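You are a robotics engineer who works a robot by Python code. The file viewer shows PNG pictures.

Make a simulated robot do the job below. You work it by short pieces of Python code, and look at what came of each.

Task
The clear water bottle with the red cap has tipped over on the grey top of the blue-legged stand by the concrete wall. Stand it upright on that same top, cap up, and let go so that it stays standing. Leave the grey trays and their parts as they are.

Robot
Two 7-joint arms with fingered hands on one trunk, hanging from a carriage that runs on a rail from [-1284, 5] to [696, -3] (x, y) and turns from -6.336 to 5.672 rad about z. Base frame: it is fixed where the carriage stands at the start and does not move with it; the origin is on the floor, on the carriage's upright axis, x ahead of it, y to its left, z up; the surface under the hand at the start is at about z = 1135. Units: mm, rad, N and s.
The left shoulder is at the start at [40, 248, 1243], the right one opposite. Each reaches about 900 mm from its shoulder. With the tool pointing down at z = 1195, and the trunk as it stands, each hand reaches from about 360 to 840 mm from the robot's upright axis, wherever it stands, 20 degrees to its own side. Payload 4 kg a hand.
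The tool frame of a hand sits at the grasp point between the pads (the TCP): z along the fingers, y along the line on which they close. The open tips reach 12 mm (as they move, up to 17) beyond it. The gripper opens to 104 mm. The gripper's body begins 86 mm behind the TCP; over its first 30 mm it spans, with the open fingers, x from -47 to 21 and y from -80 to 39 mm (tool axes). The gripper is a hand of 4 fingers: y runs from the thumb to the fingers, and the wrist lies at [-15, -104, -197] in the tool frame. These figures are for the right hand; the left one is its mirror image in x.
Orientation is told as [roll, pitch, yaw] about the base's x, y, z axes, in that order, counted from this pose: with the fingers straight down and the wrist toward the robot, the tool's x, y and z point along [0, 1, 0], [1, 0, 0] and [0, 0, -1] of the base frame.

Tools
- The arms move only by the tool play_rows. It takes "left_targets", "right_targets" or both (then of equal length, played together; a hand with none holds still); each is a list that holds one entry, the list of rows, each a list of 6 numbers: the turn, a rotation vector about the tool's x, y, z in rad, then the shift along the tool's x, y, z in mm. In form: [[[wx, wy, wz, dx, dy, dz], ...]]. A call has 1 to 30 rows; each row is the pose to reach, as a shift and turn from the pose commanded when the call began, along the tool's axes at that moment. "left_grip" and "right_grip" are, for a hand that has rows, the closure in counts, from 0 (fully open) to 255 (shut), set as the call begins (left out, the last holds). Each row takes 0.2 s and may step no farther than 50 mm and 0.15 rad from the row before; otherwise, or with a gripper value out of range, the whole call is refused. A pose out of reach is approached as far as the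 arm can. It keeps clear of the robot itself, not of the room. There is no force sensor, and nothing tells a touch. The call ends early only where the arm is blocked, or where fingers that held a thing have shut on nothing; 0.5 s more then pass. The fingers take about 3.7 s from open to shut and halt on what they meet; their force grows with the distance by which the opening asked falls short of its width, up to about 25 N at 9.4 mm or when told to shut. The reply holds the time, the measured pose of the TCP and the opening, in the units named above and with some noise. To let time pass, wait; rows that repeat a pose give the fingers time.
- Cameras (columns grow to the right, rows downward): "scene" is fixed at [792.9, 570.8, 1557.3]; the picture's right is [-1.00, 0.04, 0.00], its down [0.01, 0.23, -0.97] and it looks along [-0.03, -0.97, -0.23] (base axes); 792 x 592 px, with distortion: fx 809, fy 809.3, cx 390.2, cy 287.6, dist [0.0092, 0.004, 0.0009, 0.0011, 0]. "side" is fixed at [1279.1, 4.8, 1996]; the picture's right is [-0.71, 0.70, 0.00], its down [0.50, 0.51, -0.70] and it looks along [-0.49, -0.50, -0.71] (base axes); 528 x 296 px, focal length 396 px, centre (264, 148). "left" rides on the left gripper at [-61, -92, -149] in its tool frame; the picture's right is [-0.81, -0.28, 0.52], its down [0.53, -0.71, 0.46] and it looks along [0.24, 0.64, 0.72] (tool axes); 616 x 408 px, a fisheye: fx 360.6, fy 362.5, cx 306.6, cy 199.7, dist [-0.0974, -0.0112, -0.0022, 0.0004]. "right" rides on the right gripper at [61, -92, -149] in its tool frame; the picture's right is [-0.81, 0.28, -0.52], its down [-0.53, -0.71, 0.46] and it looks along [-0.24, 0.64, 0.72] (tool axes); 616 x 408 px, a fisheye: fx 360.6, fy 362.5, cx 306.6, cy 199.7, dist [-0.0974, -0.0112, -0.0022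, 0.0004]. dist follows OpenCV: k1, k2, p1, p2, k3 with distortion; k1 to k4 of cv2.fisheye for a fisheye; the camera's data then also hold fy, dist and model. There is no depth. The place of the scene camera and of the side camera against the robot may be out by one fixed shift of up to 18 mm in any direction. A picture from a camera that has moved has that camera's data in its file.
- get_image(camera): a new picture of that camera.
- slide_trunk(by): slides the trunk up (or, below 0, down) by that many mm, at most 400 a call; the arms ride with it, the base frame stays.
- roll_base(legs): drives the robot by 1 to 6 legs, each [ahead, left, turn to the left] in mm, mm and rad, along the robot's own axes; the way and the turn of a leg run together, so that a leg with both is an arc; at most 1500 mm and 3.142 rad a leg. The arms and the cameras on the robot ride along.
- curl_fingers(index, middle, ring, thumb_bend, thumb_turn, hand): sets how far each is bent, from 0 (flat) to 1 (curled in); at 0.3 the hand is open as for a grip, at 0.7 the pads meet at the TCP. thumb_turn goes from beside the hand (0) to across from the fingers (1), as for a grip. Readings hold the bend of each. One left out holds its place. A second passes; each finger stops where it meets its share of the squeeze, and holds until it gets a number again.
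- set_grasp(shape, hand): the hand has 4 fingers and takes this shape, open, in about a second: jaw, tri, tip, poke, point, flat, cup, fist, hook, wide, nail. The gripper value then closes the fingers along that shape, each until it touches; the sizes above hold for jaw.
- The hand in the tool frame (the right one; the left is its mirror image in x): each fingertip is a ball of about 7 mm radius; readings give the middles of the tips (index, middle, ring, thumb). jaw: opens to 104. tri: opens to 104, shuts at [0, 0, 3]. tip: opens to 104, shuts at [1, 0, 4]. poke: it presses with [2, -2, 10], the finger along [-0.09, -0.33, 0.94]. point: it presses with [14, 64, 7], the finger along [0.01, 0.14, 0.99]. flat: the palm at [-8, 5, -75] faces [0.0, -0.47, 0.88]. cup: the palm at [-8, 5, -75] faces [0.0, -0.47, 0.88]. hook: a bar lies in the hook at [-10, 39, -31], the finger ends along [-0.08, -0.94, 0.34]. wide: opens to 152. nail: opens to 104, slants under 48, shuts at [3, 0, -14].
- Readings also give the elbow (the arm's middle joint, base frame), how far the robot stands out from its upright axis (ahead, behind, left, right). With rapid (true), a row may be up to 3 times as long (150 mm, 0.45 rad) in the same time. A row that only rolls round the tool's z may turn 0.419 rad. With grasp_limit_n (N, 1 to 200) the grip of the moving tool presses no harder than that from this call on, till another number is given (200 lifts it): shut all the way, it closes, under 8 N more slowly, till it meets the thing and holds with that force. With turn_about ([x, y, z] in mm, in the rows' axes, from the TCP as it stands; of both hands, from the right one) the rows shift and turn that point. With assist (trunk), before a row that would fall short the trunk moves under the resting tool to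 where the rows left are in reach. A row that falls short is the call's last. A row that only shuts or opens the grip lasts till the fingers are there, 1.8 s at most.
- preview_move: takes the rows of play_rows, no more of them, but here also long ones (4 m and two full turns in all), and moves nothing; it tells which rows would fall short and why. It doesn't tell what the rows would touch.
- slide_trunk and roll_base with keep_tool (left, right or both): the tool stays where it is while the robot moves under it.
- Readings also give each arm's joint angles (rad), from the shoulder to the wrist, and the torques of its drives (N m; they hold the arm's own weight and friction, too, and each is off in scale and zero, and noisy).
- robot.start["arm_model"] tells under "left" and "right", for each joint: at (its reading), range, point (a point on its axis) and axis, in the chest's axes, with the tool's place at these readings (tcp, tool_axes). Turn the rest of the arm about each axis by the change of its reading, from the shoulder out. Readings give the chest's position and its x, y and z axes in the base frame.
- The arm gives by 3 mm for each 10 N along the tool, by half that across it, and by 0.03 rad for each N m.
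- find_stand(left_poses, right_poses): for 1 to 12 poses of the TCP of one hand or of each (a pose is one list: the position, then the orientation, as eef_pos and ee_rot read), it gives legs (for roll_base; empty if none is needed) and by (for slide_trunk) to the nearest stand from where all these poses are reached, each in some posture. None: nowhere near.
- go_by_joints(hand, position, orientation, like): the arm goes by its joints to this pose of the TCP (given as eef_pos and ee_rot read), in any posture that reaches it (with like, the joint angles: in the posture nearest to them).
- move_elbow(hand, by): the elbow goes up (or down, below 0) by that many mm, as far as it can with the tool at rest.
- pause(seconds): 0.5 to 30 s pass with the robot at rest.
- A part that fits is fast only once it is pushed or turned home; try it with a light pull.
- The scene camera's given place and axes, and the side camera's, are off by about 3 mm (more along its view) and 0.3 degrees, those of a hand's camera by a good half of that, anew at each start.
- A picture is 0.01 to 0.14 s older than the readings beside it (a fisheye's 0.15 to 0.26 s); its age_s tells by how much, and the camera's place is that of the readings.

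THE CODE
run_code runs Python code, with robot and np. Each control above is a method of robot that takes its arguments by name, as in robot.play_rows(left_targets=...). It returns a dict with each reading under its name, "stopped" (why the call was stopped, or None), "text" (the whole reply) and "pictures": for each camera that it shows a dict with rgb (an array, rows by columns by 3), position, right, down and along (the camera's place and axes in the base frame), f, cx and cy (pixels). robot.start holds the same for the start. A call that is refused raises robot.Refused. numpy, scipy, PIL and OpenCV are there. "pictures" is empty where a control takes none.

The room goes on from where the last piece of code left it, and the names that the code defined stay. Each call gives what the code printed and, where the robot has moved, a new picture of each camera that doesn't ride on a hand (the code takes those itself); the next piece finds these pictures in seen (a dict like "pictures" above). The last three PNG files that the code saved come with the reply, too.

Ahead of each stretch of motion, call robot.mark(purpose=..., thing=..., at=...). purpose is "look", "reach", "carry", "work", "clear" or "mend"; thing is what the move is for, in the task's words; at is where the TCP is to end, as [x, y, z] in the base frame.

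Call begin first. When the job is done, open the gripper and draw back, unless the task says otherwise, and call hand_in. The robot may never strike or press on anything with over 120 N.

Request:
begin()

```text
The code runs in /workdir/runs/start0.
t: 0.0
left_eef_pos: [523.8, -87.4, 1446.8]
left_ee_rot: [0.0, 0.0, 0.0]
left_opening: 103.6
left_shape: jaw
left_bend: [0.3, 0.3, 0.3, 0.3, 0.97]
left_fingertips: [[-6.5, 58.1, 2.8], [11.1, 58.8, 4.3], [27.6, 60.8, -0.6], [0.5, -58.9, 1.7]]
left_joint angles: [2.299, -0.075, -1.401, 0.881, -1.611, 1.749, -2.182]
left_joint torques: [14.02, 3.13, 3.41, -2.36, -0.62, -0.44, 0.29]
left_elbow: [274.6, 195.7, 1462.4]
right_eef_pos: [357.5, -456.4, 1447.8]
right_ee_rot: [-0.002, 0.0, 0.0]
right_opening: 104.0
right_shape: jaw
right_bend: [0.3, 0.3, 0.3, 0.3, 0.97]
right_fingertips: [[5.5, 58.7, 2.8], [-11.1, 58.8, 4.2], [-27.9, 58.8, 0.3], [-0.2, -58.9, 2.8]]
right_joint angles: [2.532, 1.314, -1.429, 1.641, 1.691, -2.011, 0.358]
right_joint torques: [6.6, -8.03, 5.18, -2.2, -0.16, 0.37, 0.01]
right_elbow: [101.5, -554.8, 1336.3]
trunk travel left (down, up): [-365.0, 398.0]
robot x, y, heading: [-0.7, -0.9, 0.001]
stands out: [599.0, 94.0, 309.0, 618.0]
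chest position: [-0.4, 1.3, 1243.5]
chest axes: [[1.0, 0.0, 0.0], [0.0, 1.0, 0.0], [0.0, 0.0, 1.0]]
at 0 s; pictures: scene, side
```

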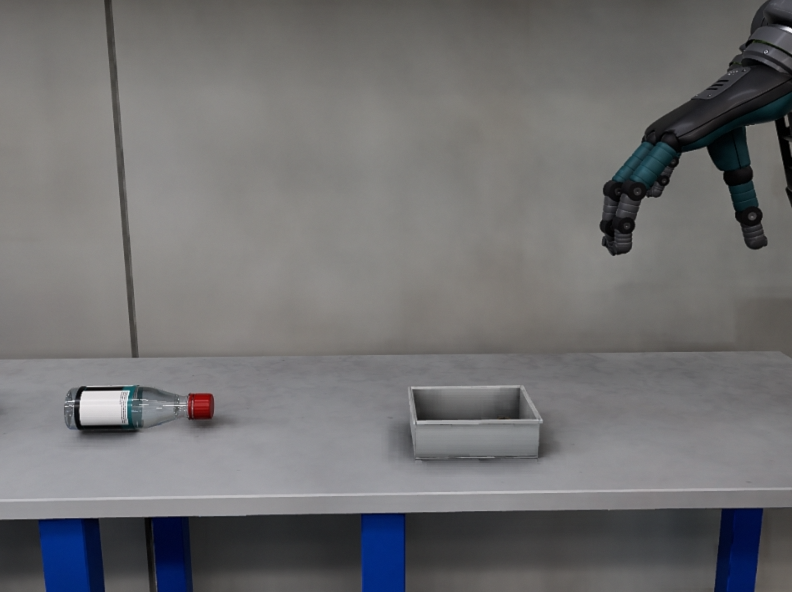

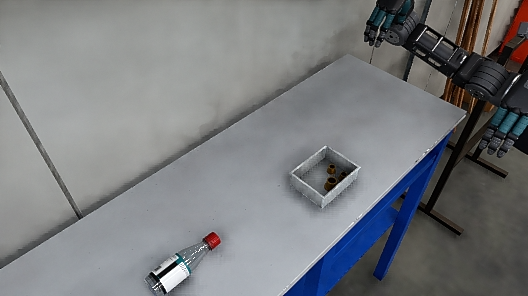

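```python
import numpy as np, cv2, json
from PIL import Image
s=robot.start
print(s.keys())
print(s['text'])
print(json.dumps(s['arm_model'],default=lambda o:o.tolist()))
P={}
for c in ['scene','side','left','right']:
    r=robot.get_image(camera=c)
    p=r['pictures'][c]; P[c]=p
    print(c,{k:v for k,v in p.items() if k!='rgb'})
Image.fromarray(P['scene']['rgb'][340:470,20:260]).resize((1440,780),Image.BICUBIC).save('a.png')
Image.fromarray(P['side']['rgb'][206:296,120:260]).resize((1260,810),Image.BICUBIC).save('b.png')
Image.fromarray(np.vstack([P['left']['rgb'],P['right']['rgb']])).save('c.png')
```

```text
dict_keys(['stopped', 'text', 't', 'left_eef_pos', 'left_ee_rot', 'left_opening', 'left_shape', 'left_bend', 'left_fingertips', 'left_joint angles', 'left_joint torques', 'left_elbow', 'right_eef_pos', 'right_ee_rot', 'right_opening', 'right_shape', 'right_bend', 'right_fingertips', 'right_joint angles', 'right_joint torques', 'right_elbow', 'trunk travel left (down, up)', 'robot x, y, heading', 'stands out', 'chest position', 'chest axes', 'pictures', 'arm_model'])
t: 0.0
left_eef_pos: [523.8, -87.4, 1446.8]
left_ee_rot: [0.0, 0.0, 0.0]
left_opening: 103.6
left_shape: jaw
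left_bend: [0.3, 0.3, 0.3, 0.3, 0.97]
left_fingertips: [[-6.5, 58.1, 2.8], [11.1, 58.8, 4.3], [27.6, 60.8, -0.6], [0.5, -58.9, 1.7]]
left_joint angles: [2.299, -0.075, -1.401, 0.881, -1.611, 1.749, -2.182]
left_joint torques: [14.02, 3.13, 3.41, -2.36, -0.62, -0.44, 0.29]
left_elbow: [274.6, 195.7, 1462.4]
right_eef_pos: [357.5, -456.4, 1447.8]
right_ee_rot: [-0.002, 0.0, 0.0]
right_opening: 104.0
right_shape: jaw
right_bend: [0.3, 0.3, 0.3, 0.3, 0.97]
right_fingertips: [[5.5, 58.7, 2.8], [-11.1, 58.8, 4.2], [-27.9, 58.8, 0.3], [-0.2, -58.9, 2.8]]
right_joint angles: [2.532, 1.314, -1.429, 1.641, 1.691, -2.011, 0.358]
right_joint torques: [6.6, -8.03, 5.18, -2.2, -0.16, 0.37, 0.01]
right_elbow: [101.5, -554.8, 1336.3]
trunk travel left (down, up): [-365.0, 398.0]
robot x, y, heading: [-0.7, -0.9, 0.001]
stands out: [599.0, 94.0, 309.0, 618.0]
chest position: [-0.4, 1.3, 1243.5]
chest axes: [[1.0, 0.0, 0.0], [0.0, 1.0, 0.0], [0.0, 0.0, 1.0]]
{"left": {"at": [2.29825, -0.07487, -1.40167, 0.88139, -1.61146, 1.74847, -2.18201], "range": [[-1.15192, 2.96706], [-0.40143, 2.56563], [-2.56563, 2.56563], [0.03491, 2.51327], [-2.86234, 2.86234], [-2.00713, 2.00713], [-3.00197, 3.00197]], "point": [[40.0, 176.5, 0.0], [40.0, 248.3, 0.0], [112.5, 241.0, 64.6], [276.5, 193.8, 217.5], [336.3, 120.6, 285.9], [418.8, -72.1, 400.8], [451.9, -72.1, 356.9]], "axis": [[0.0, -1.0, 0.0], [-0.6649, 0.0, 0.7469], [-0.7448, 0.0747, -0.6631], [0.646, -0.1678, -0.7446], [-0.345, 0.806, -0.481], [0.654, 0.574, 0.4927], [-0.6017, -0.0001, 0.7987]], "slides": [false, false, false, false, false, false, false], "tcp": [523.2, -87.1, 203.6], "tool_axes": [[-0.0001, 1.0, 0.0], [1.0, 0.0001, -0.0002], [-0.0002, 0.0, -1.0]]}, "right": {"at": [2.533, 1.31353, -1.43012, 1.64026, 1.69035, -2.0101, 0.35814], "range":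 [[-1.15192, 2.96706], [-0.40143, 2.56563], [-2.56563, 2.56563], [0.03491, 2.51327], [-2.86234, 2.86234], [-2.00713, 2.00713], [-3.00197, 3.00197]], "point": [[40.0, -176.5, 0.0], [40.0, -248.3, 0.0], [54.2, -342.4, 20.3], [100.5, -554.3, 94.4], [153.3, -547.6, 198.2], [254.0, -471.5, 401.1], [287.1, -471.6, 357.2]], "axis": [[0.0, -1.0, 0.0], [0.8204, 0.0, -0.5718], [0.1455, -0.9671, 0.2087], [-0.8899, -0.0357, 0.4548], [0.4213, 0.3184, 0.8492], [0.2801, -0.9363, 0.2121], [0.6016, -0.001, -0.7988]], "slides": [false, false, false, false, false, false, false], "tcp": [358.4, -456.8, 203.8], "tool_axes": [[-0.0001, 1.0, -0.0014], [1.0, 0.0001, -0.0003], [-0.0003, -0.0014, -1.0]]}}
scene {'position': array([ 792.9,  570.8, 1557.3]), 'right': array([-0.9994,  0.035 ,  0.    ]), 'down': array([ 0.008 ,  0.2282, -0.9736]), 'along': array([-0.0341, -0.973 , -0.2283]), 'f': 809.0, 'cx': 390.2, 'cy': 287.6, 'fy': 809.3, 'dist': array([0.0092, 0.004 , 0.0009, 0.0011, 0.    ]), 'model': 'radial', 'age_s': 0.074}
side {'position': array([1279.1,    4.8, 1996. ]), 'right': array([-0.7121,  0.7021,  0.    ]), 'down': array([ 0.5001,  0.5073, -0.7018]), 'along': array([-0.4927, -0.4997, -0.7124]), 'f': 396.0, 'cx': 264.0, 'cy': 148.0, 'age_s': 0.054}
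left {'position': array([ 431.1, -149.1, 1596.8]), 'right': array([-0.2744, -0.8112, -0.5164]), 'down': array([-0.7136,  0.5317, -0.4561]), 'along': array([ 0.6446,  0.2433, -0.7248]), 'f': 360.6, 'cx': 306.6, 'cy': 199.7, 'fy': 362.5, 'dist': array([-0.0974, -0.0112, -0.0022,  0.0004]), 'model': 'fisheye', 'age_s': 0.178}
right {'position': array([ 266.5, -395.4, 1597.4]), 'right': array([ 0.2747, -0.8103,  0.5176]), 'down': array([-0.7127, -0.5329, -0.4561]), 'along': array([ 0.6454, -0.2437, -0.7239]), 'f': 360.6, 'cx': 306.6, 'cy': 199.7, 'fy': 362.5, 'dist': array([-0.0974, -0.0112, -0.0022,  0.0004]), 'model': 'fisheye', 'age_s': 0.212}
at 0 s; pictures: a.png, b.png, c.png
```

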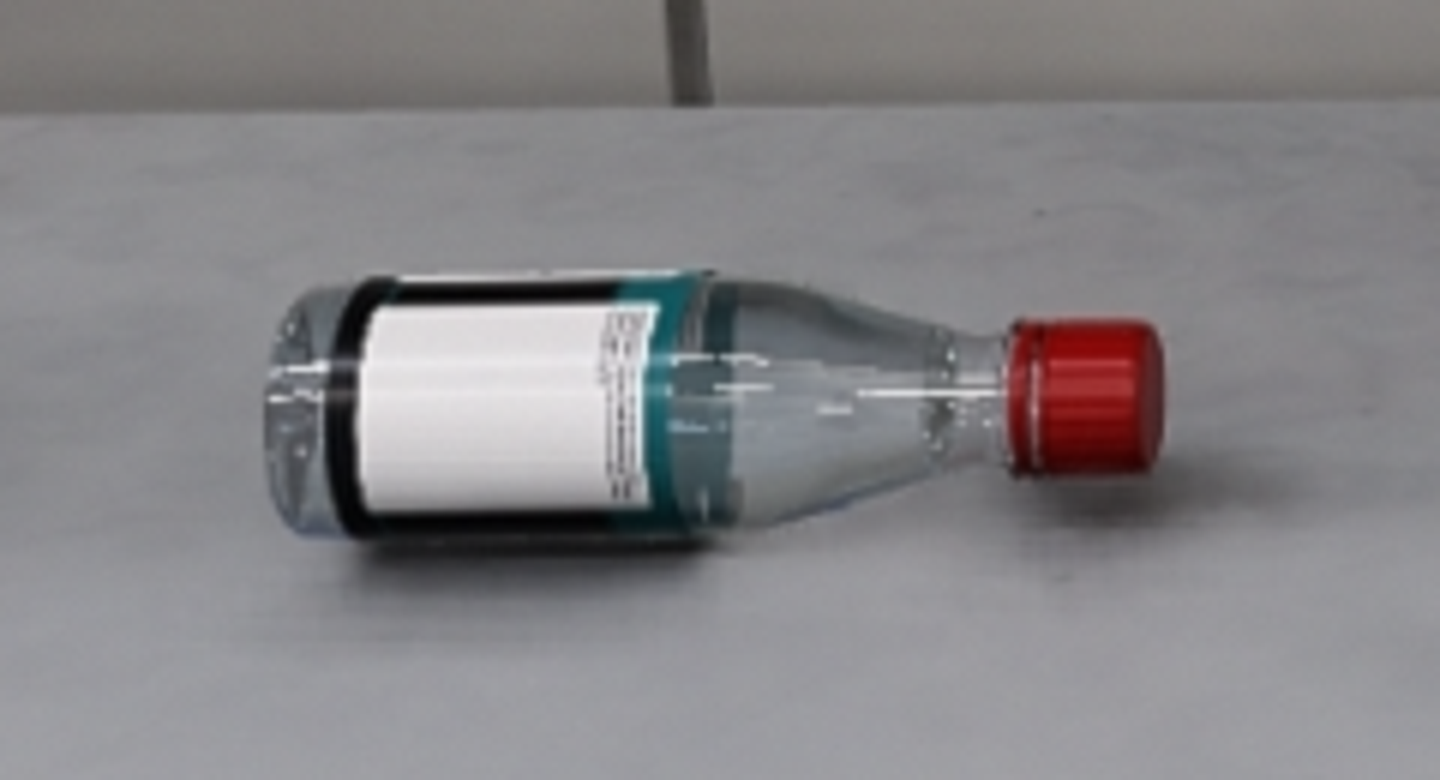

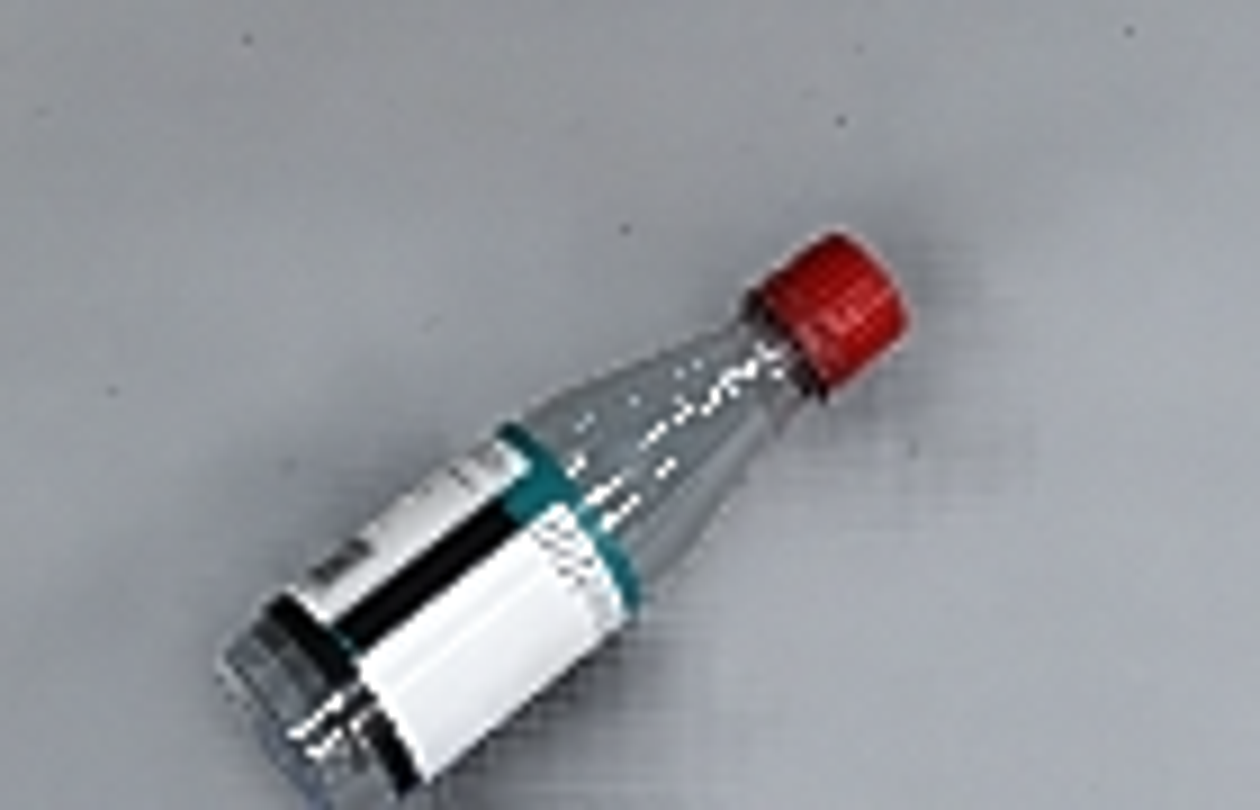

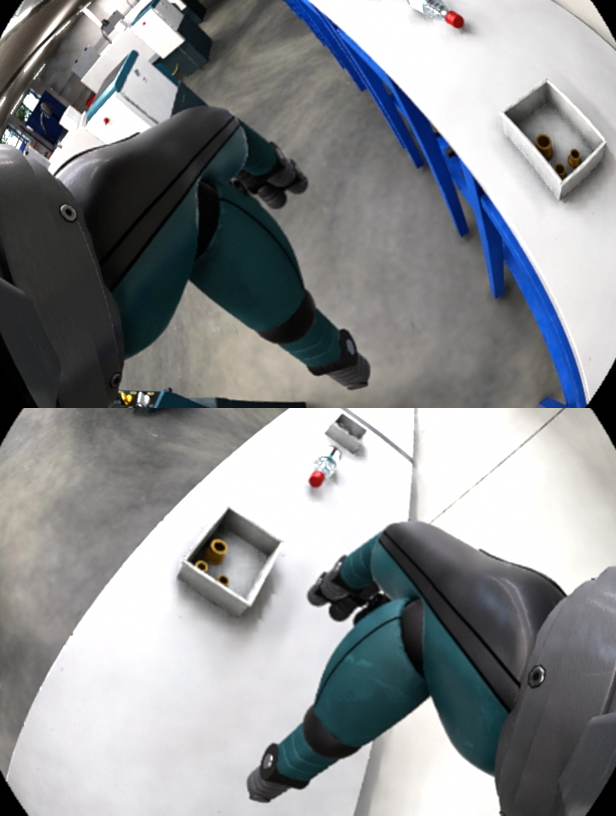

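```python
def ray(p,u,v):
    K=np.array([[p['f'],0,p['cx']],[0,p.get('fy',p['f']),p['cy']],[0,0,1.]])
    pt=np.array([[[u,v]]],float)
    if p.get('model')=='fisheye': n=cv2.fisheye.undistortPoints(pt,K,np.array(p['dist'],float).reshape(4,1))[0,0]
    elif 'dist' in p: n=cv2.undistortPoints(pt,K,np.array(p['dist'],float))[0,0]
    else: n=np.array([(u-p['cx'])/p['f'],(v-p['cy'])/p['f']])
    d=n[0]*np.array(p['right'])+n[1]*np.array(p['down'])+np.array(p['along'])
    return np.array(p['position'],float),d/np.linalg.norm(d)
def proj(p,X):
    X=np.atleast_2d(np.array(X,float))-p['position']
    C=np.stack([X@p['right'],X@p['down'],X@p['along']],1)
    K=np.array([[p['f'],0,p['cx']],[0,p.get('fy',p['f']),p['cy']],[0,0,1.]])
    if p.get('model')=='fisheye': return cv2.fisheye.projectPoints(C[None],np.zeros(3),np.zeros(3),K,np.array(p['dist'],float))[0][0]
    return cv2.projectPoints(C,np.zeros(3),np.zeros(3),K,np.array(p.get('dist',np.zeros(5)),float))[0][:,0]
def tri(rs):
    A=sum(np.eye(3)-np.outer(d,d) for o,d in rs); b=sum((np.eye(3)-np.outer(d,d))@o for o,d in rs)
    X=np.linalg.solve(A,b); return X,[round(float(np.linalg.norm(np.cross(X-o,d))),1) for o,d in rs]
def onz(p,u,v,z):
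    o,d=ray(p,u,v); return o+d*(z-o[2])/d[2]
def redc(p,box=None):
    a=p['rgb'].astype(float); m=(a[...,0]>70)&(a[...,0]>1.8*a[...,1])&(a[...,0]>1.8*a[...,2])
    if box is not None:
        mm=np.zeros_like(m); mm[box[1]:box[3],box[0]:box[2]]=1; m&=mm
    ys,xs=np.nonzero(m); return xs.mean(),ys.mean(),len(xs)
np.set_printoptions(precision=1,suppress=True)
rc={'scene':redc(P['scene'],(170,380,230,430)),'side':redc(P['side'],(190,220,230,260)),'left':redc(P['left'],(430,0,480,40)),'right':redc(P['right'],(295,50,340,90))}
print(rc)
R={c:ray(P[c],*rc[c][:2]) for c in rc}
print('fixed',tri([R['scene'],R['side']]))
print('hands',tri([R['left'],R['right']]))
print('all',tri(list(R.values())))
# table corner back right
print('corner',tri([ray(P['scene'],778,351),ray(P['side'],349,54)]))
for uv in [(0,500),(400,494),(790,488),(0,358),(400,355),(778,351)]: print(uv,onz(P['scene'],*uv,1135))
for uv in [(349,54),(466,112),(285,292),(0,267)]: print(uv,onz(P['side'],*uv,1135))
print('bottom',tri([ray(P['scene'],20+300/6,340+413/6),ray(P['side'],120+285/9,206+752/9)]))
Image.fromarray(P['right']['rgb'][0:110,270:400]).resize((1170,990),Image.BICUBIC).save('a.png')
Image.fromarray(P['left']['rgb'][0:210,380:616]).resize((1180,1050),Image.BICUBIC).save('b.png')
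Image.fromarray(P['side']['rgb']).resize((528*3,296*3),Image.BICUBIC).save('c.png')
```

```text
{'scene': (np.float64(200.5161943319838), np.float64(404.085020242915), 494), 'side': (np.float64(212.68666666666667), np.float64(239.93333333333334), 150), 'left': (np.float64(454.10280373831773), np.float64(19.2196261682243), 214), 'right': (np.float64(316.34355828220856), np.float64(70.8159509202454), 163)}
fixed (array([1008.5, -445.3, 1162.8]), [0.1, 0.1])
hands (array([ 998.7, -448.4, 1172.4]), [1.6, 1.6])
all (array([1008.9, -449.1, 1163.8]), [2.4, 3.8, 5.6, 0.9])
corner (array([  82.4, -731.6, 1137.6]), [3.0, 3.0])
(0, 500) [1185.7 -242.6 1135. ]
(400, 494) [ 753.8 -240.  1135. ]
(790, 488) [ 320.6 -241.  1135. ]
(0, 358) [1398.2 -739.5 1135. ]
(400, 355) [ 730.7 -730.9 1135. ]
(778, 351) [  83.8 -732.5 1135. ]
(349, 54) [  73.5 -735.7 1135. ]
(466, 112) [  82.5 -244.3 1135. ]
(285, 292) [ 968.9 -242.6 1135. ]
(0, 267) [1402.5 -755.5 1135. ]
bottom (array([1180.8, -446.2, 1157.7]), [1.0, 1.0])
at 0 s; pictures: a.png, b.png, c.png
```

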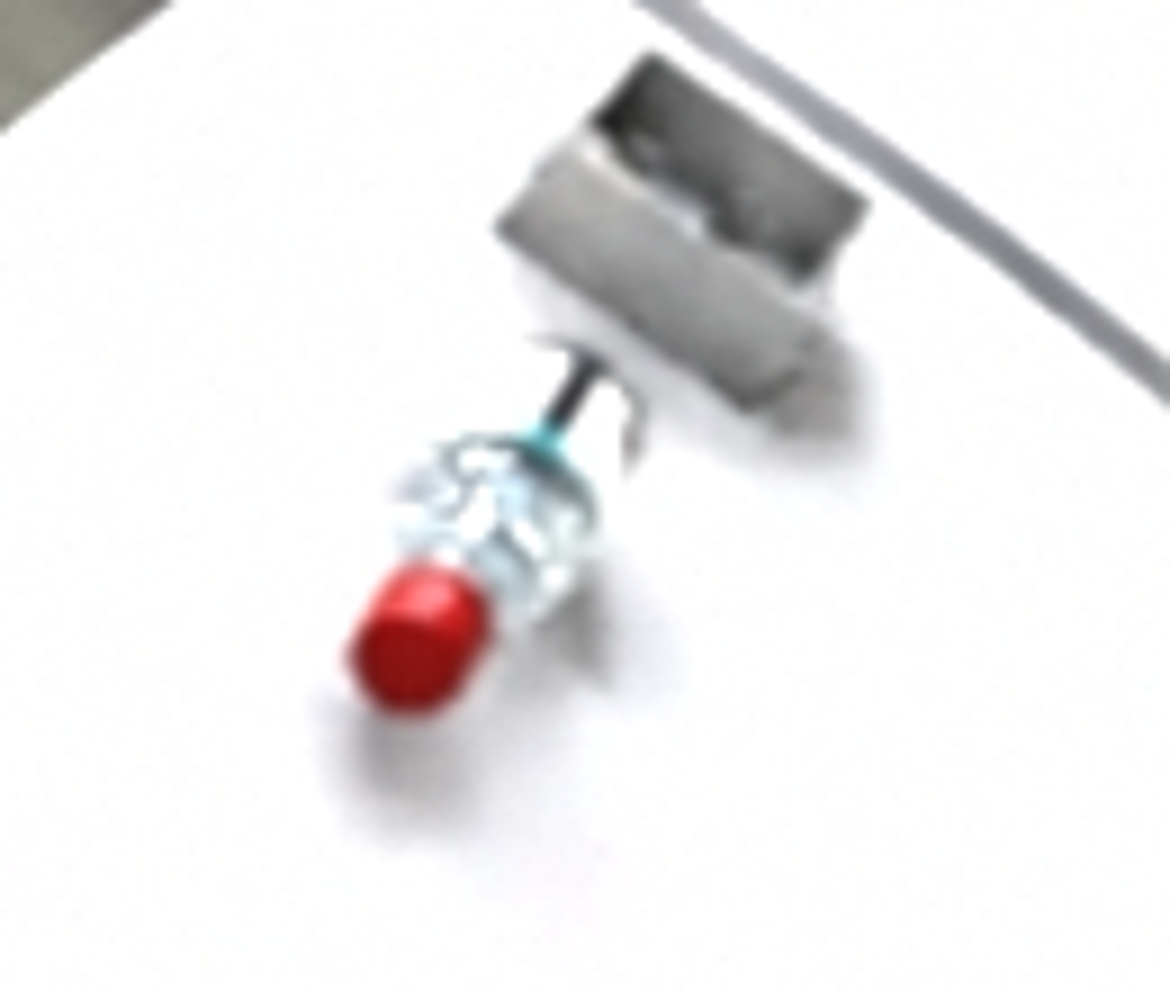

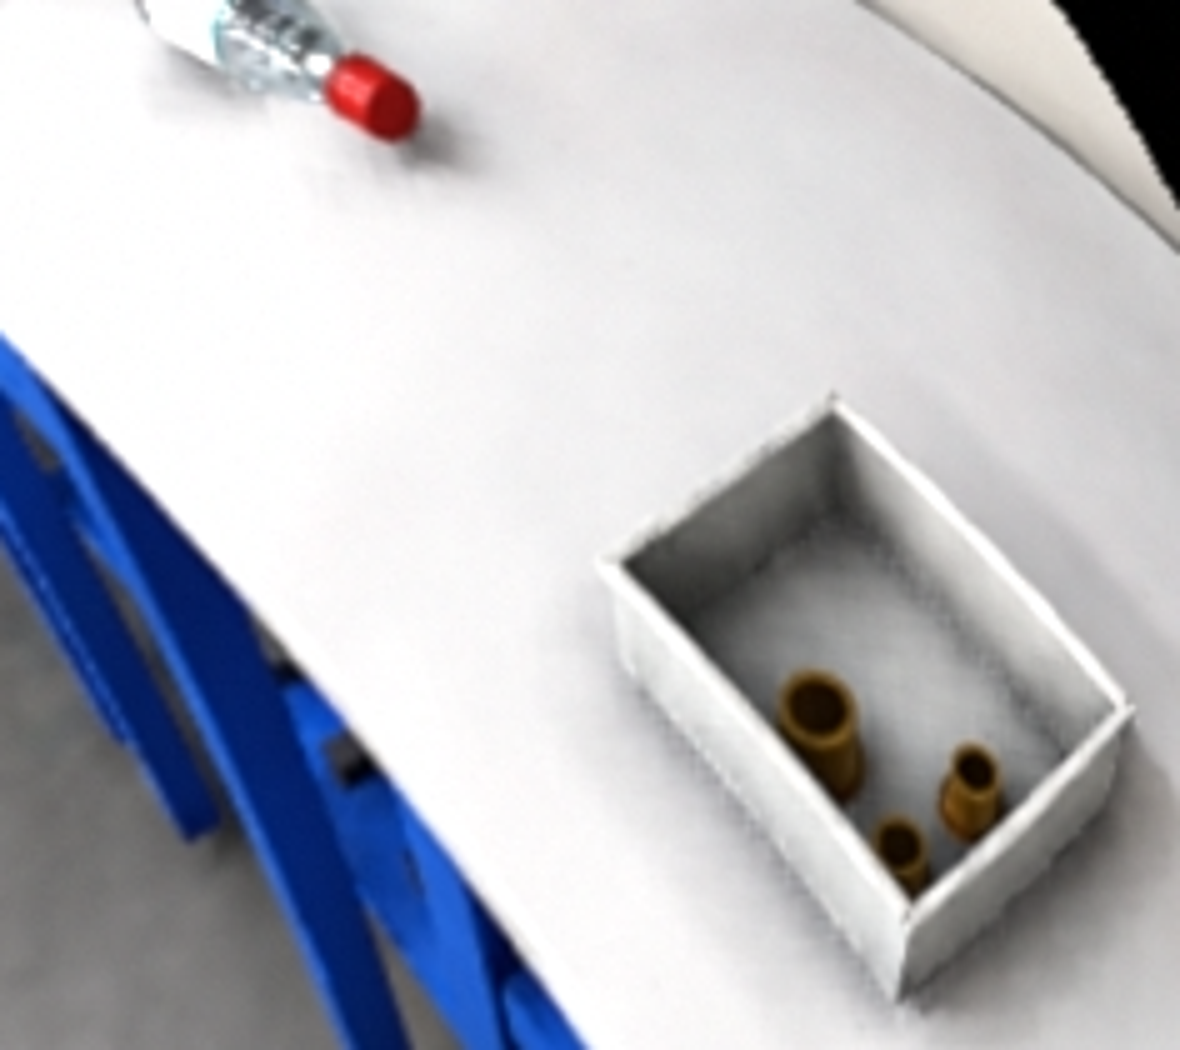

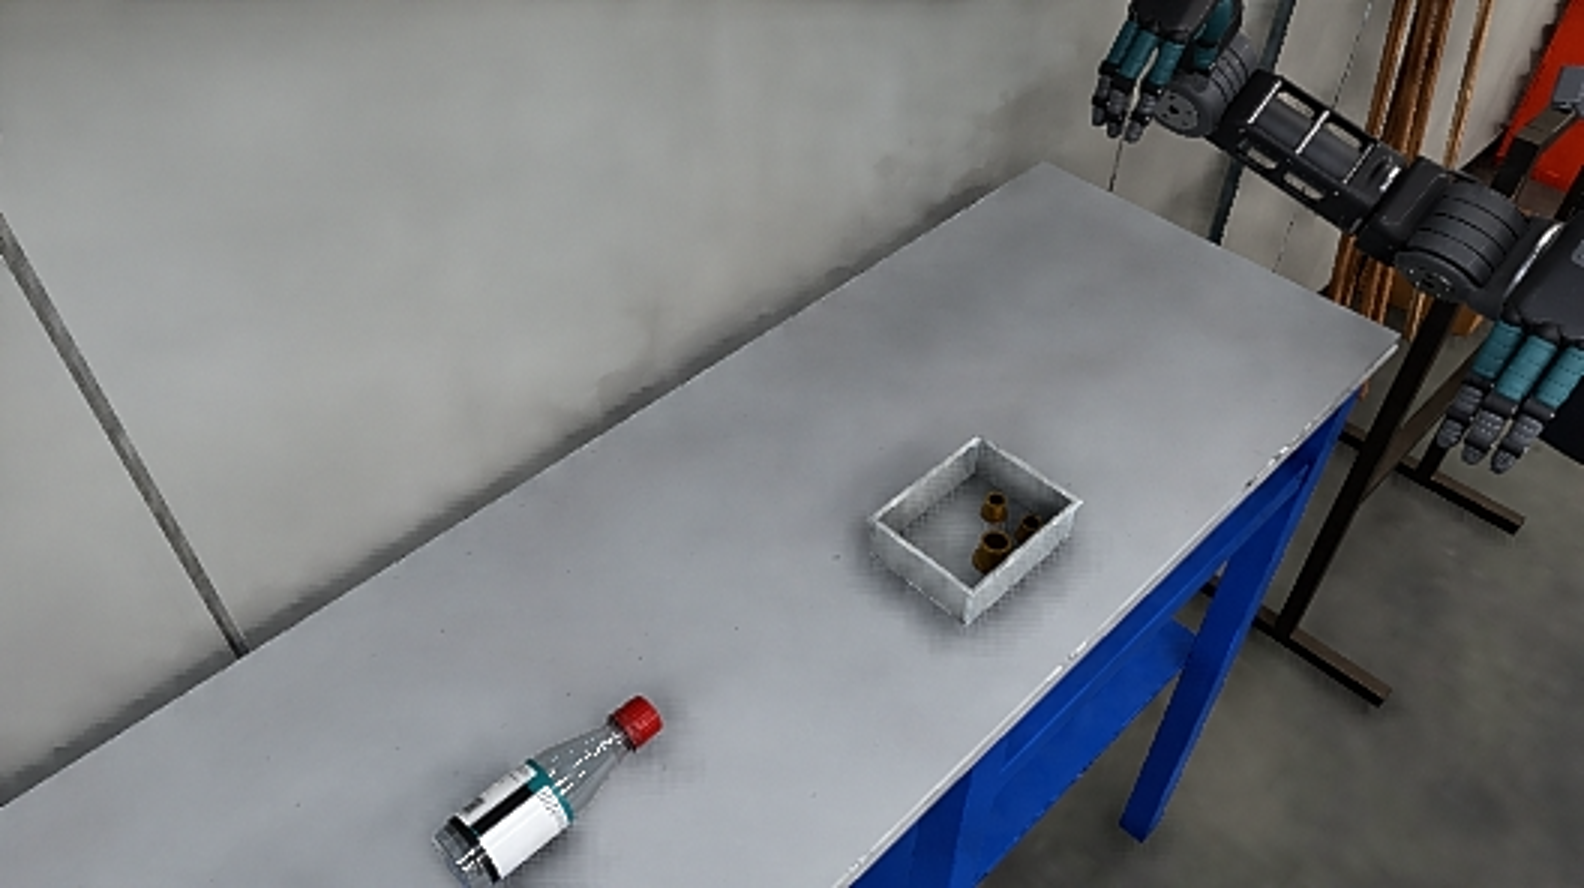

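```python
from scipy.spatial.transform import Rotation as Rot
R0=np.array([[0,1,0],[1,0,0],[0,0,-1.]]).T
def Rof(rpy): return Rot.from_euler('xyz',rpy).as_matrix()@R0
def rpyof(R): return Rot.from_matrix(R@R0.T).as_euler('xyz')
def tips(r,h): return np.array(r[h+'_eef_pos'])+np.array(r[h+'_fingertips'])@Rof(r[h+'_ee_rot']).T
def crop(p,box,k,circles=(),lines=()):
    im=np.ascontiguousarray(np.array(Image.fromarray(p['rgb'][box[1]:box[3],box[0]:box[2]]).resize(((box[2]-box[0])*k,(box[3]-box[1])*k),Image.BICUBIC)))
    f=lambda X:((proj(p,X)-box[:2]+0.5)*k-0.5)
    for X,rad in circles:
        uv=f(X)[0]; rr=rad*p['f']/((X-p['position'])@p['along'])*k
        cv2.circle(im,tuple(int(round(t)) for t in uv),int(rr),(255,255,0),1,cv2.LINE_AA)
    for L in lines: cv2.polylines(im,[np.round(f(L)).astype(np.int32)],False,(0,255,0),1,cv2.LINE_AA)
    return im
T=list(tips(s,'left'))+list(tips(s,'right'))
Image.fromarray(crop(P['scene'],(580,150,792,280),6,[(t,7) for t in T])).save('a.png')
Image.fromarray(crop(P['side'],(350,0,528,170),7,[(t,7) for t in T])).save('b.png')
prof=[(0,23),(6,28.5),(15,29),(88,29),(100,27.5),(145,14),(160,17),(189,17)]
def rings(B,a,prof=prof):
    a=np.array(a,float);a/=np.linalg.norm(a); u=np.cross(a,[0.01,1,0.]);u/=np.linalg.norm(u);v=np.cross(a,u)
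    t=np.linspace(0,2*np.pi,49)[:,None]
    return [np.array(B)+a*h+r*(np.cos(t)*u+np.sin(t)*v) for h,r in prof]
B=np.array([1181,-442,1163.]); a=np.array([1008.5,-445.3,1162.8])-B
i1=crop(P['scene'],(50,370,230,445),7,lines=rings(B,a)); i2=crop(P['side'],(120,216,260,296),9,lines=rings(B,a))
Image.fromarray(np.vstack([i1,i2])).save('c.png')
for uv in [(270+495/9,230/9),(270+750/9,412/9)]: print('tray2',onz(P['right'],*uv,1135))
for uv in [(414,459),(538,458)]: print('tray1',onz(P['scene'],*uv,1135))
print('wall',tri([ray(P['scene'],120,165),ray(P['side'],0,73)]))
```

```text
tray2 [1340.7 -399.2 1135. ]
tray2 [1340.  -512.3 1135. ]
tray1 [ 732.9 -327.4 1135. ]
tray1 [ 583.5 -325.3 1135. ]
wall (array([1204.4, -929.1, 1460.8]), [34.4, 34.4])
at 0 s; pictures: a.png, b.png, c.png
```

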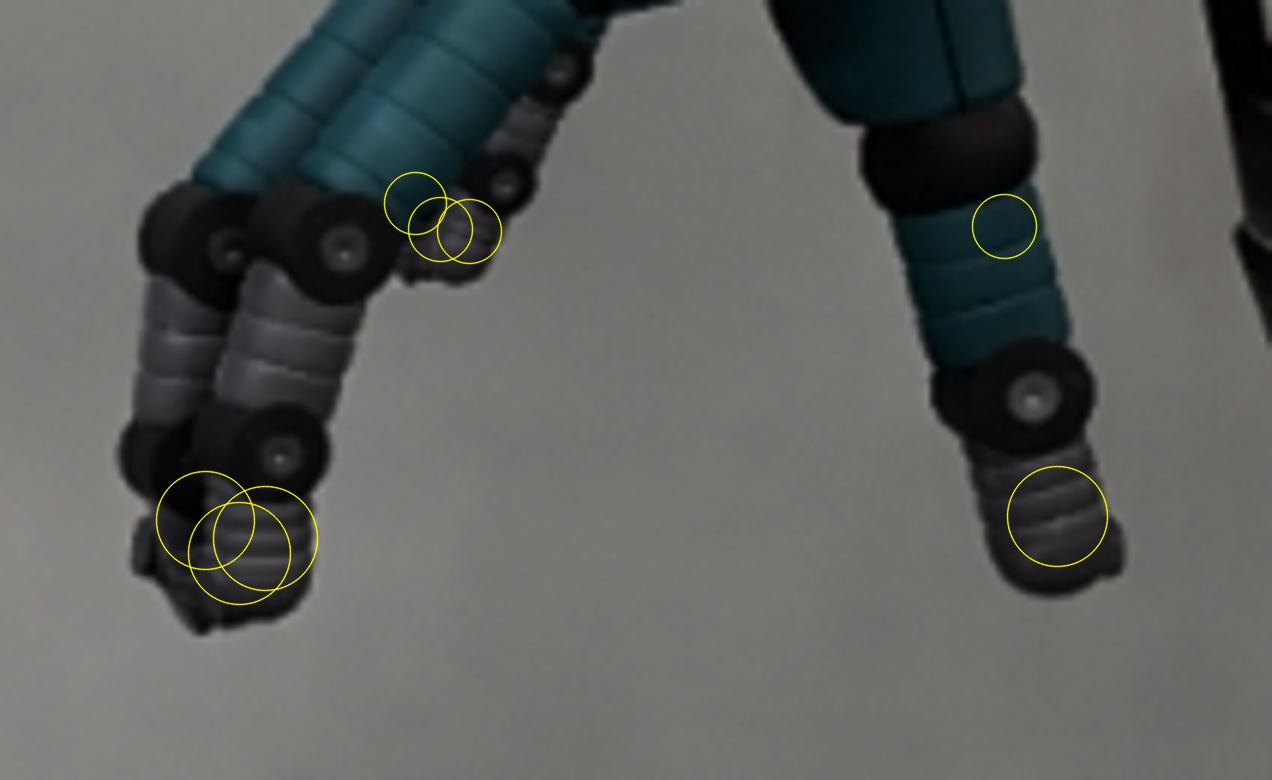

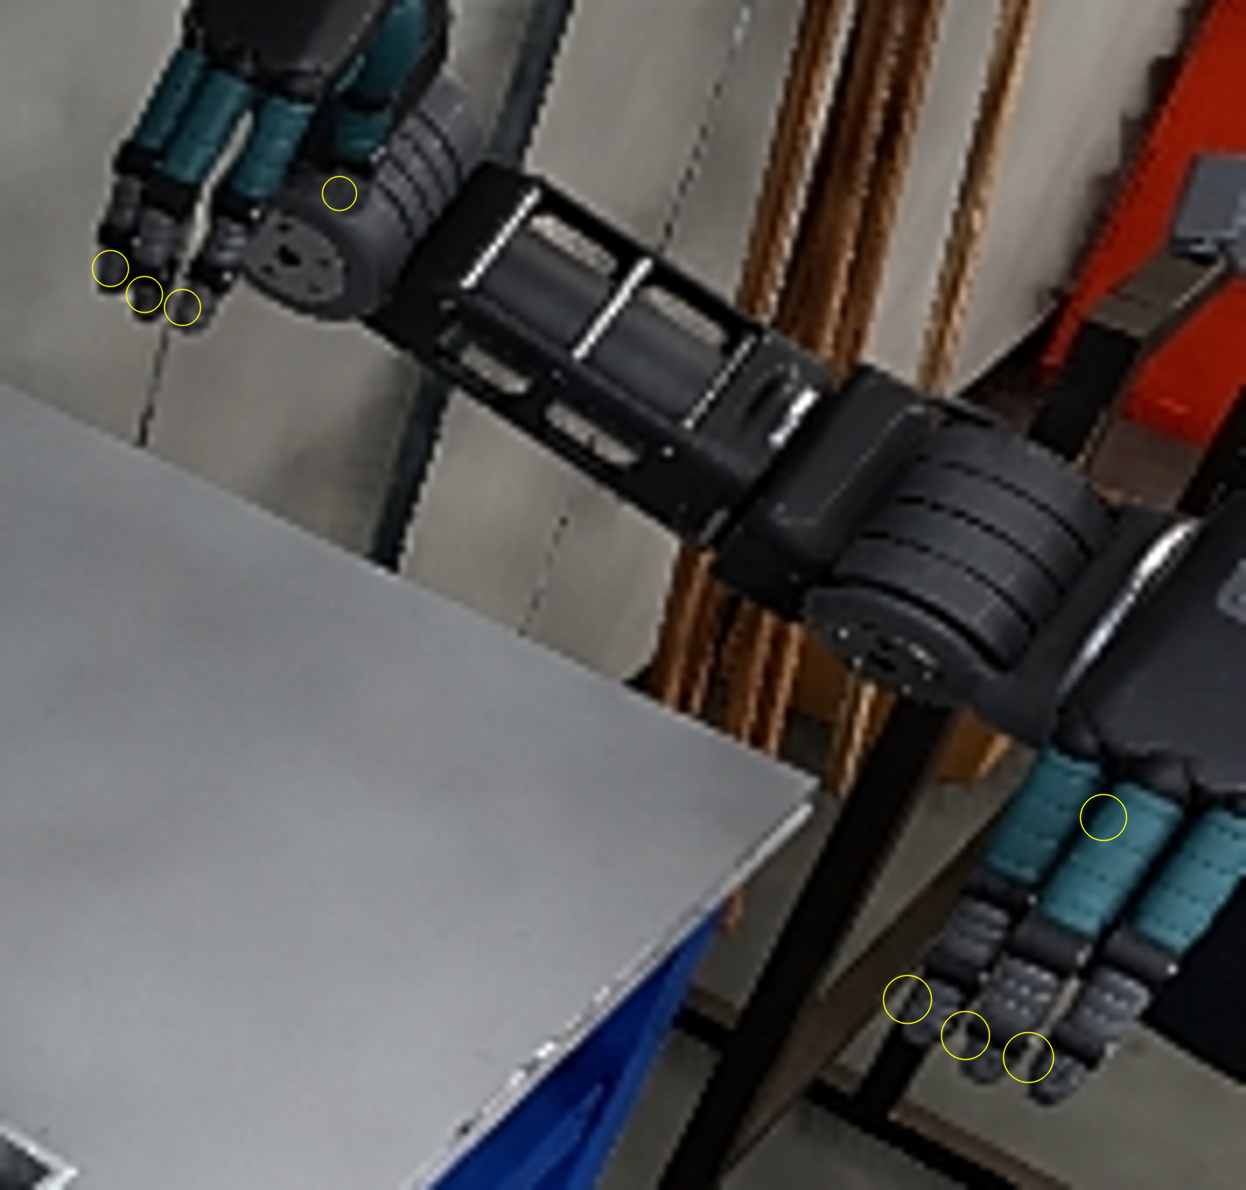

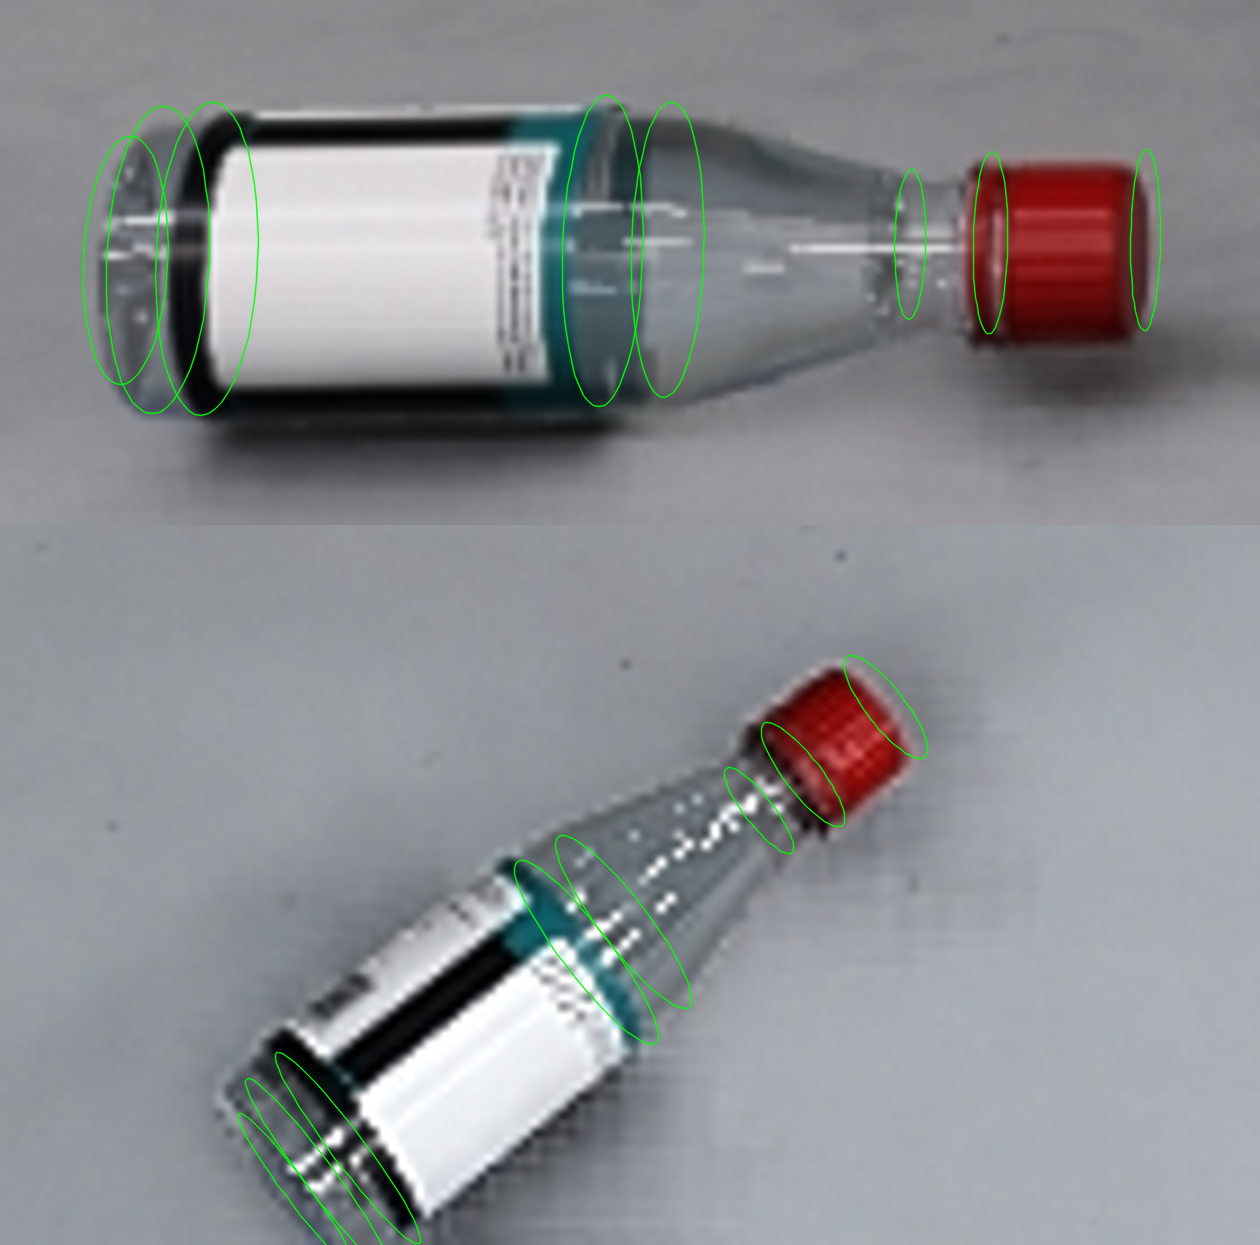

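```python
from scipy.optimize import least_squares
from scipy.spatial.transform import Slerp
M={k:np.array(v) for k,v in s['arm_model']['left'].items()}
def fk(q):
    R=np.eye(3);t=np.zeros(3);pts=[]
    for i in range(7):
        p=M['point'][i];ax=M['axis'][i]/np.linalg.norm(M['axis'][i])
        pts.append(R@p+t)
        Ri=Rot.from_rotvec(ax*(q[i]-M['at'][i])).as_matrix()
        t=R@(p-Ri@p)+t;R=R@Ri
    return R@M['tcp']+t,R@M['tool_axes'].T,np.array(pts)
Rz=lambda a:Rot.from_euler('z',a,degrees=True).as_matrix()
Ry=lambda a:Rot.from_euler('y',a,degrees=True).as_matrix()
Rx=lambda a:Rot.from_euler('x',a,degrees=True).as_matrix()
def ik(p,R,q0,ch,hd):
    Rc=Rz(hd);pc=Rc.T@(np.array(p)-ch);Rt=Rc.T@R
    def f(q):
        a,b,_=fk(q);return np.r_[a-pc,300*Rot.from_matrix(b@Rt.T).as_rotvec(),2*(q-q0)]
    r=least_squares(f,np.clip(q0,M['range'][:,0]+1e-3,M['range'][:,1]-1e-3),bounds=(M['range'][:,0],M['range'][:,1]))
    return r.x,np.linalg.norm(r.fun[:6]),fk(r.x)[2]@Rc.T+ch
tilt=15
Rg=Ry(-tilt)@Rz(-90)@R0
print(np.round(Rg,2).T.tolist())
def Rplace(yaw): return Rz(yaw)@Ry(90)@Rg
print(np.round(Rplace(0),2).T.tolist(), Ry(90)@[-1,0,0])
for hd,cx,cz,yaw,pp in [(-45,690,1243,55,(1060,-430)),(-35,690,1243,60,(1080,-420)),(-55,690,1243,65,(1090,-440)),(-45,690,1400,60,(1080,-430))]:
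    ch=np.array([cx,-3,cz]);q=M['at'].copy()
    W=[(ch+Rz(hd)@M['tcp'],Rz(hd)@R0),(np.array([1085,-452,1270]),Rg),(np.array([1110,-452,1162]),Rg),(np.array([1110,-452,1230]),Rg),(np.array([*pp,1260]),Rplace(yaw)),(np.array([*pp,1207]),Rplace(yaw))]
    W.append((W[-1][0]-90*W[-1][1][:,2],W[-1][1]))
    print(hd,cx,cz,yaw)
    for (p0,Ra),(p1,Rb) in zip(W[:-1],W[1:]):
        sl=Slerp([0,1],Rot.from_matrix([Ra,Rb]));em=0
        for t in np.linspace(0,1,9)[1:]:
            q,e,pts=ik(p0+(p1-p0)*t,sl(t).as_matrix(),q,ch,hd);em=max(e,em)
        print('  ',np.round(q,2).tolist(),round(em,1),'el',pts[3],'wr',pts[5])
print(robot.find_stand(left_poses=[[1110,-452,1162,*rpyof(Rg)],[1080,-430,1207,*rpyof(Rplace(60))]])['text'])
```

```text
[[0.97, 0.0, 0.26], [0.0, -1.0, 0.0], [0.26, 0.0, -0.97]]
[[0.26, 0.0, -0.97], [0.0, -1.0, -0.0], [-0.97, 0.0, -0.26]] [-0.  0.  1.]
-45 690 1243 55
   [1.94, 0.28, -1.46, 1.38, -1.7, 1.31, -2.85] 0.0 el [1146.1  -24.2 1362.1] wr [1048.4 -347.6 1464.3]
   [1.8, 0.36, -1.56, 1.51, -1.83, 1.16, -2.78] 0.0 el [1171.4  -11.2 1313.5] wr [1073.5 -347.6 1356.3]
   [1.88, 0.33, -1.49, 1.41, -1.74, 1.24, -2.86] 0.0 el [1160.1  -15.6 1341.7] wr [1073.4 -347.6 1424.3]
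   [1.26, 0.7, -1.08, 2.04, -2.45, 0.77, -0.99] 0.0 el [1209.1   96.8 1175.3] wr [1086.  -210.9 1296.5]
   [1.14, 0.72, -1.1, 2.05, -2.58, 0.7, -0.96] 0.0 el [1202.9  107.6 1146.2] wr [1085.9 -210.9 1243.5]
   [1.18, 1.0, -1.07, 2.16, -2.33, 0.58, -1.06] 0.0 el [1209.9  194.7 1181.6] wr [1135.8 -139.7 1266.8]
-35 690 1243 60
   [1.93, 0.03, -1.43, 1.17, -1.66, 1.26, -2.98] 0.0 el [1100.8  -14.  1361.5] wr [1048.4 -347.6 1464.3]
   [1.78, 0.11, -1.54, 1.3, -1.78, 1.11, -2.91] 0.0 el [1128.5   -1.8 1312.1] wr [1073.4 -347.6 1356.3]
   [1.87, 0.07, -1.47, 1.2, -1.7, 1.2, -2.99] 0.0 el [1115.2   -7.2 1340.9] wr [1073.4 -347.6 1424.3]
   [1.24, 0.47, -1.06, 1.91, -2.47, 0.8, -1.07] 0.0 el [1173.2  113.4 1158. ] wr [1086.8 -199.5 1296.5]
   [1.13, 0.49, -1.09, 1.93, -2.58, 0.73, -1.05] 0.0 el [1165.3  124.5 1127.6] wr [1086.7 -199.5 1243.5]
   [1.15, 0.76, -1.04, 2.06, -2.36, 0.66, -1.14] 0.0 el [1177.4  207.  1154.5] wr [1130.2 -124.2 1266.8]
-55 690 1243 65
   [1.96, 0.52, -1.48, 1.57, -1.72, 1.37, -2.75] 0.0 el [1183.8  -39.3 1358.5] wr [1048.5 -347.6 1464.3]
   [1.82, 0.62, -1.58, 1.7, -1.87, 1.21, -2.68] 0.0 el [1207.   -24.  1311.3] wr [1073.5 -347.6 1356.3]
   [1.9, 0.58, -1.52, 1.61, -1.77, 1.3, -2.76] 0.0 el [1197.2  -28.5 1338.3] wr [1073.5 -347.6 1424.3]
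   [1.34, 0.96, -1.16, 2.18, -2.64, 0.93, -0.66] 0.0 el [1239.1   80.8 1206.5] wr [1077.5 -219.7 1296.5]
   [1.22, 0.97, -1.19, 2.19, -2.81, 0.88, -0.59] 0.0 el [1236.2   89.7 1183.1] wr [1077.5 -219.7 1243.5]
   [1.24, 1.29, -1.14, 2.35, -2.64, 0.74, -0.62] 0.0 el [1230.7  188.5 1217.2] wr [1114.2 -140.9 1266.8]
-45 690 1400 60
   [1.78, 0.35, -1.65, 1.58, -1.9, 1.09, -2.66] 0.0 el [1170.5  -16.4 1462. ] wr [1048.5 -347.6 1464.3]
   [1.63, 0.37, -1.75, 1.55, -2.07, 0.93, -2.61] 0.0 el [1177.9  -15.  1411.6] wr [1073.5 -347.6 1356.3]
   [1.72, 0.38, -1.69, 1.56, -1.95, 1.02, -2.68] 0.0 el [1177.4  -10.8 1442.2] wr [1073.5 -347.6 1424.3]
   [0.75, 0.64, -0.94, 2.01, -2.86, 0.66, -1.03] 0.0 el [1158.3  125.2 1210.5] wr [1086.8 -209.5 1296.5]
   [0.5, 0.52, -0.77, 1.95, -2.86, 0.59, -1.28] 0.0 el [1106.9  131.2 1153.7] wr [1086.7 -209.5 1243.5]
   [0.45, 0.81, -0.69, 2.11, -2.68, 0.52, -1.26] 0.0 el [1138.5  211.3 1195.4] wr [1130.2 -134.2 1266.8]
legs: [[530.1, -2.2, 0.0], [0.0, 0.0, -1.047]]
by: 0.0
at 0 s; pictures: scene, side
```

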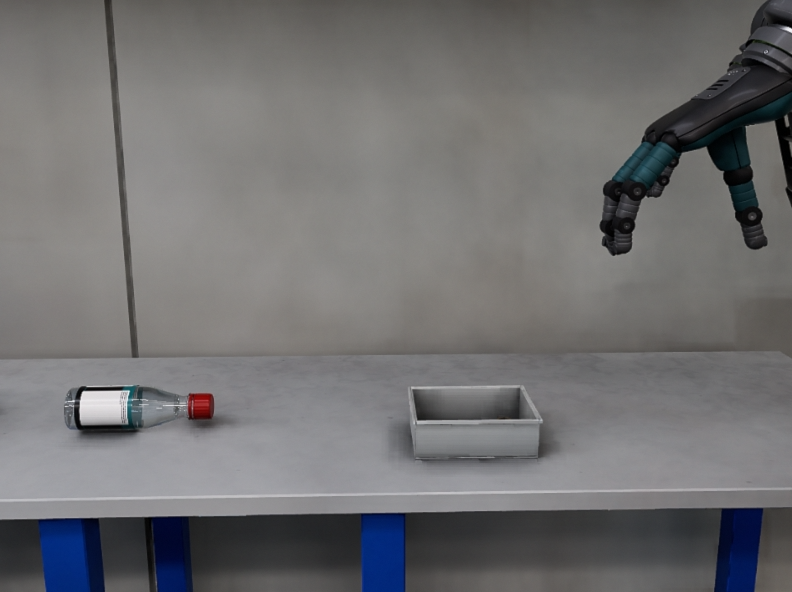

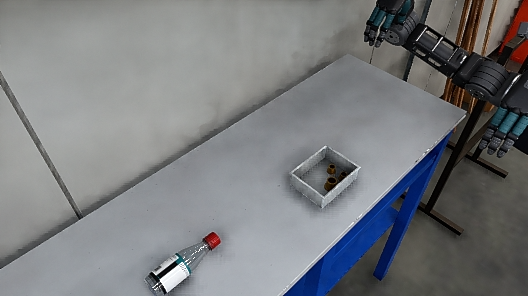

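```python
end=np.array([670,-3,0])+Rz(np.degrees(-1.0))@np.array(s['left_eef_pos'])
robot.mark(purpose='reach',thing='clear water bottle with the red cap',at=end.tolist())
r=robot.roll_base(legs=[[670,-3,-1.0]])
print(r['text'])
L1=robot.get_image(camera='left')['pictures']['left'];R1=robot.get_image(camera='right')['pictures']['right']
Image.fromarray(np.vstack([L1['rgb'],R1['rgb']])).save('a.png')
```

```text
t: 3.8
left_eef_pos: [767.7, -488.3, 1448.0]
left_ee_rot: [0.001, 0.001, -0.995]
left_opening: 103.6
left_shape: jaw
left_bend: [0.3, 0.3, 0.3, 0.3, 0.97]
left_fingertips: [[-6.5, 58.1, 2.8], [11.1, 58.8, 4.3], [27.6, 60.8, -0.6], [0.5, -58.9, 1.7]]
left_joint angles: [2.299, -0.075, -1.401, 0.881, -1.611, 1.749, -2.182]
left_joint torques: [14.22, 3.28, 3.42, -2.67, -0.58, -0.45, 0.33]
left_elbow: [870.0, -128.6, 1460.8]
right_eef_pos: [368.9, -551.9, 1447.0]
right_ee_rot: [-0.002, -0.001, -0.994]
right_opening: 104.0
right_shape: jaw
right_bend: [0.3, 0.3, 0.3, 0.3, 0.97]
right_fingertips: [[5.5, 58.7, 2.8], [-11.1, 58.8, 4.2], [-27.9, 58.8, 0.3], [-0.2, -58.9, 2.8]]
right_joint angles: [2.532, 1.314, -1.429, 1.641, 1.689, -2.011, 0.358]
right_joint torques: [6.43, -8.53, 5.13, -2.46, -0.12, 0.3, 0.04]
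right_elbow: [146.7, -388.8, 1338.1]
trunk travel left (down, up): [-365.0, 398.0]
robot x, y, heading: [555.0, -2.3, -0.996]
stands out: [599.0, 94.0, 308.0, 619.0]
chest position: [557.0, -2.1, 1244.1]
chest axes: [[0.5447, -0.8387, 0.0001], [0.8387, 0.5447, -0.0004], [0.0002, 0.0003, 1.0]]
cut short: leg 1
at 4 s; pictures: scene, side, a.png
```

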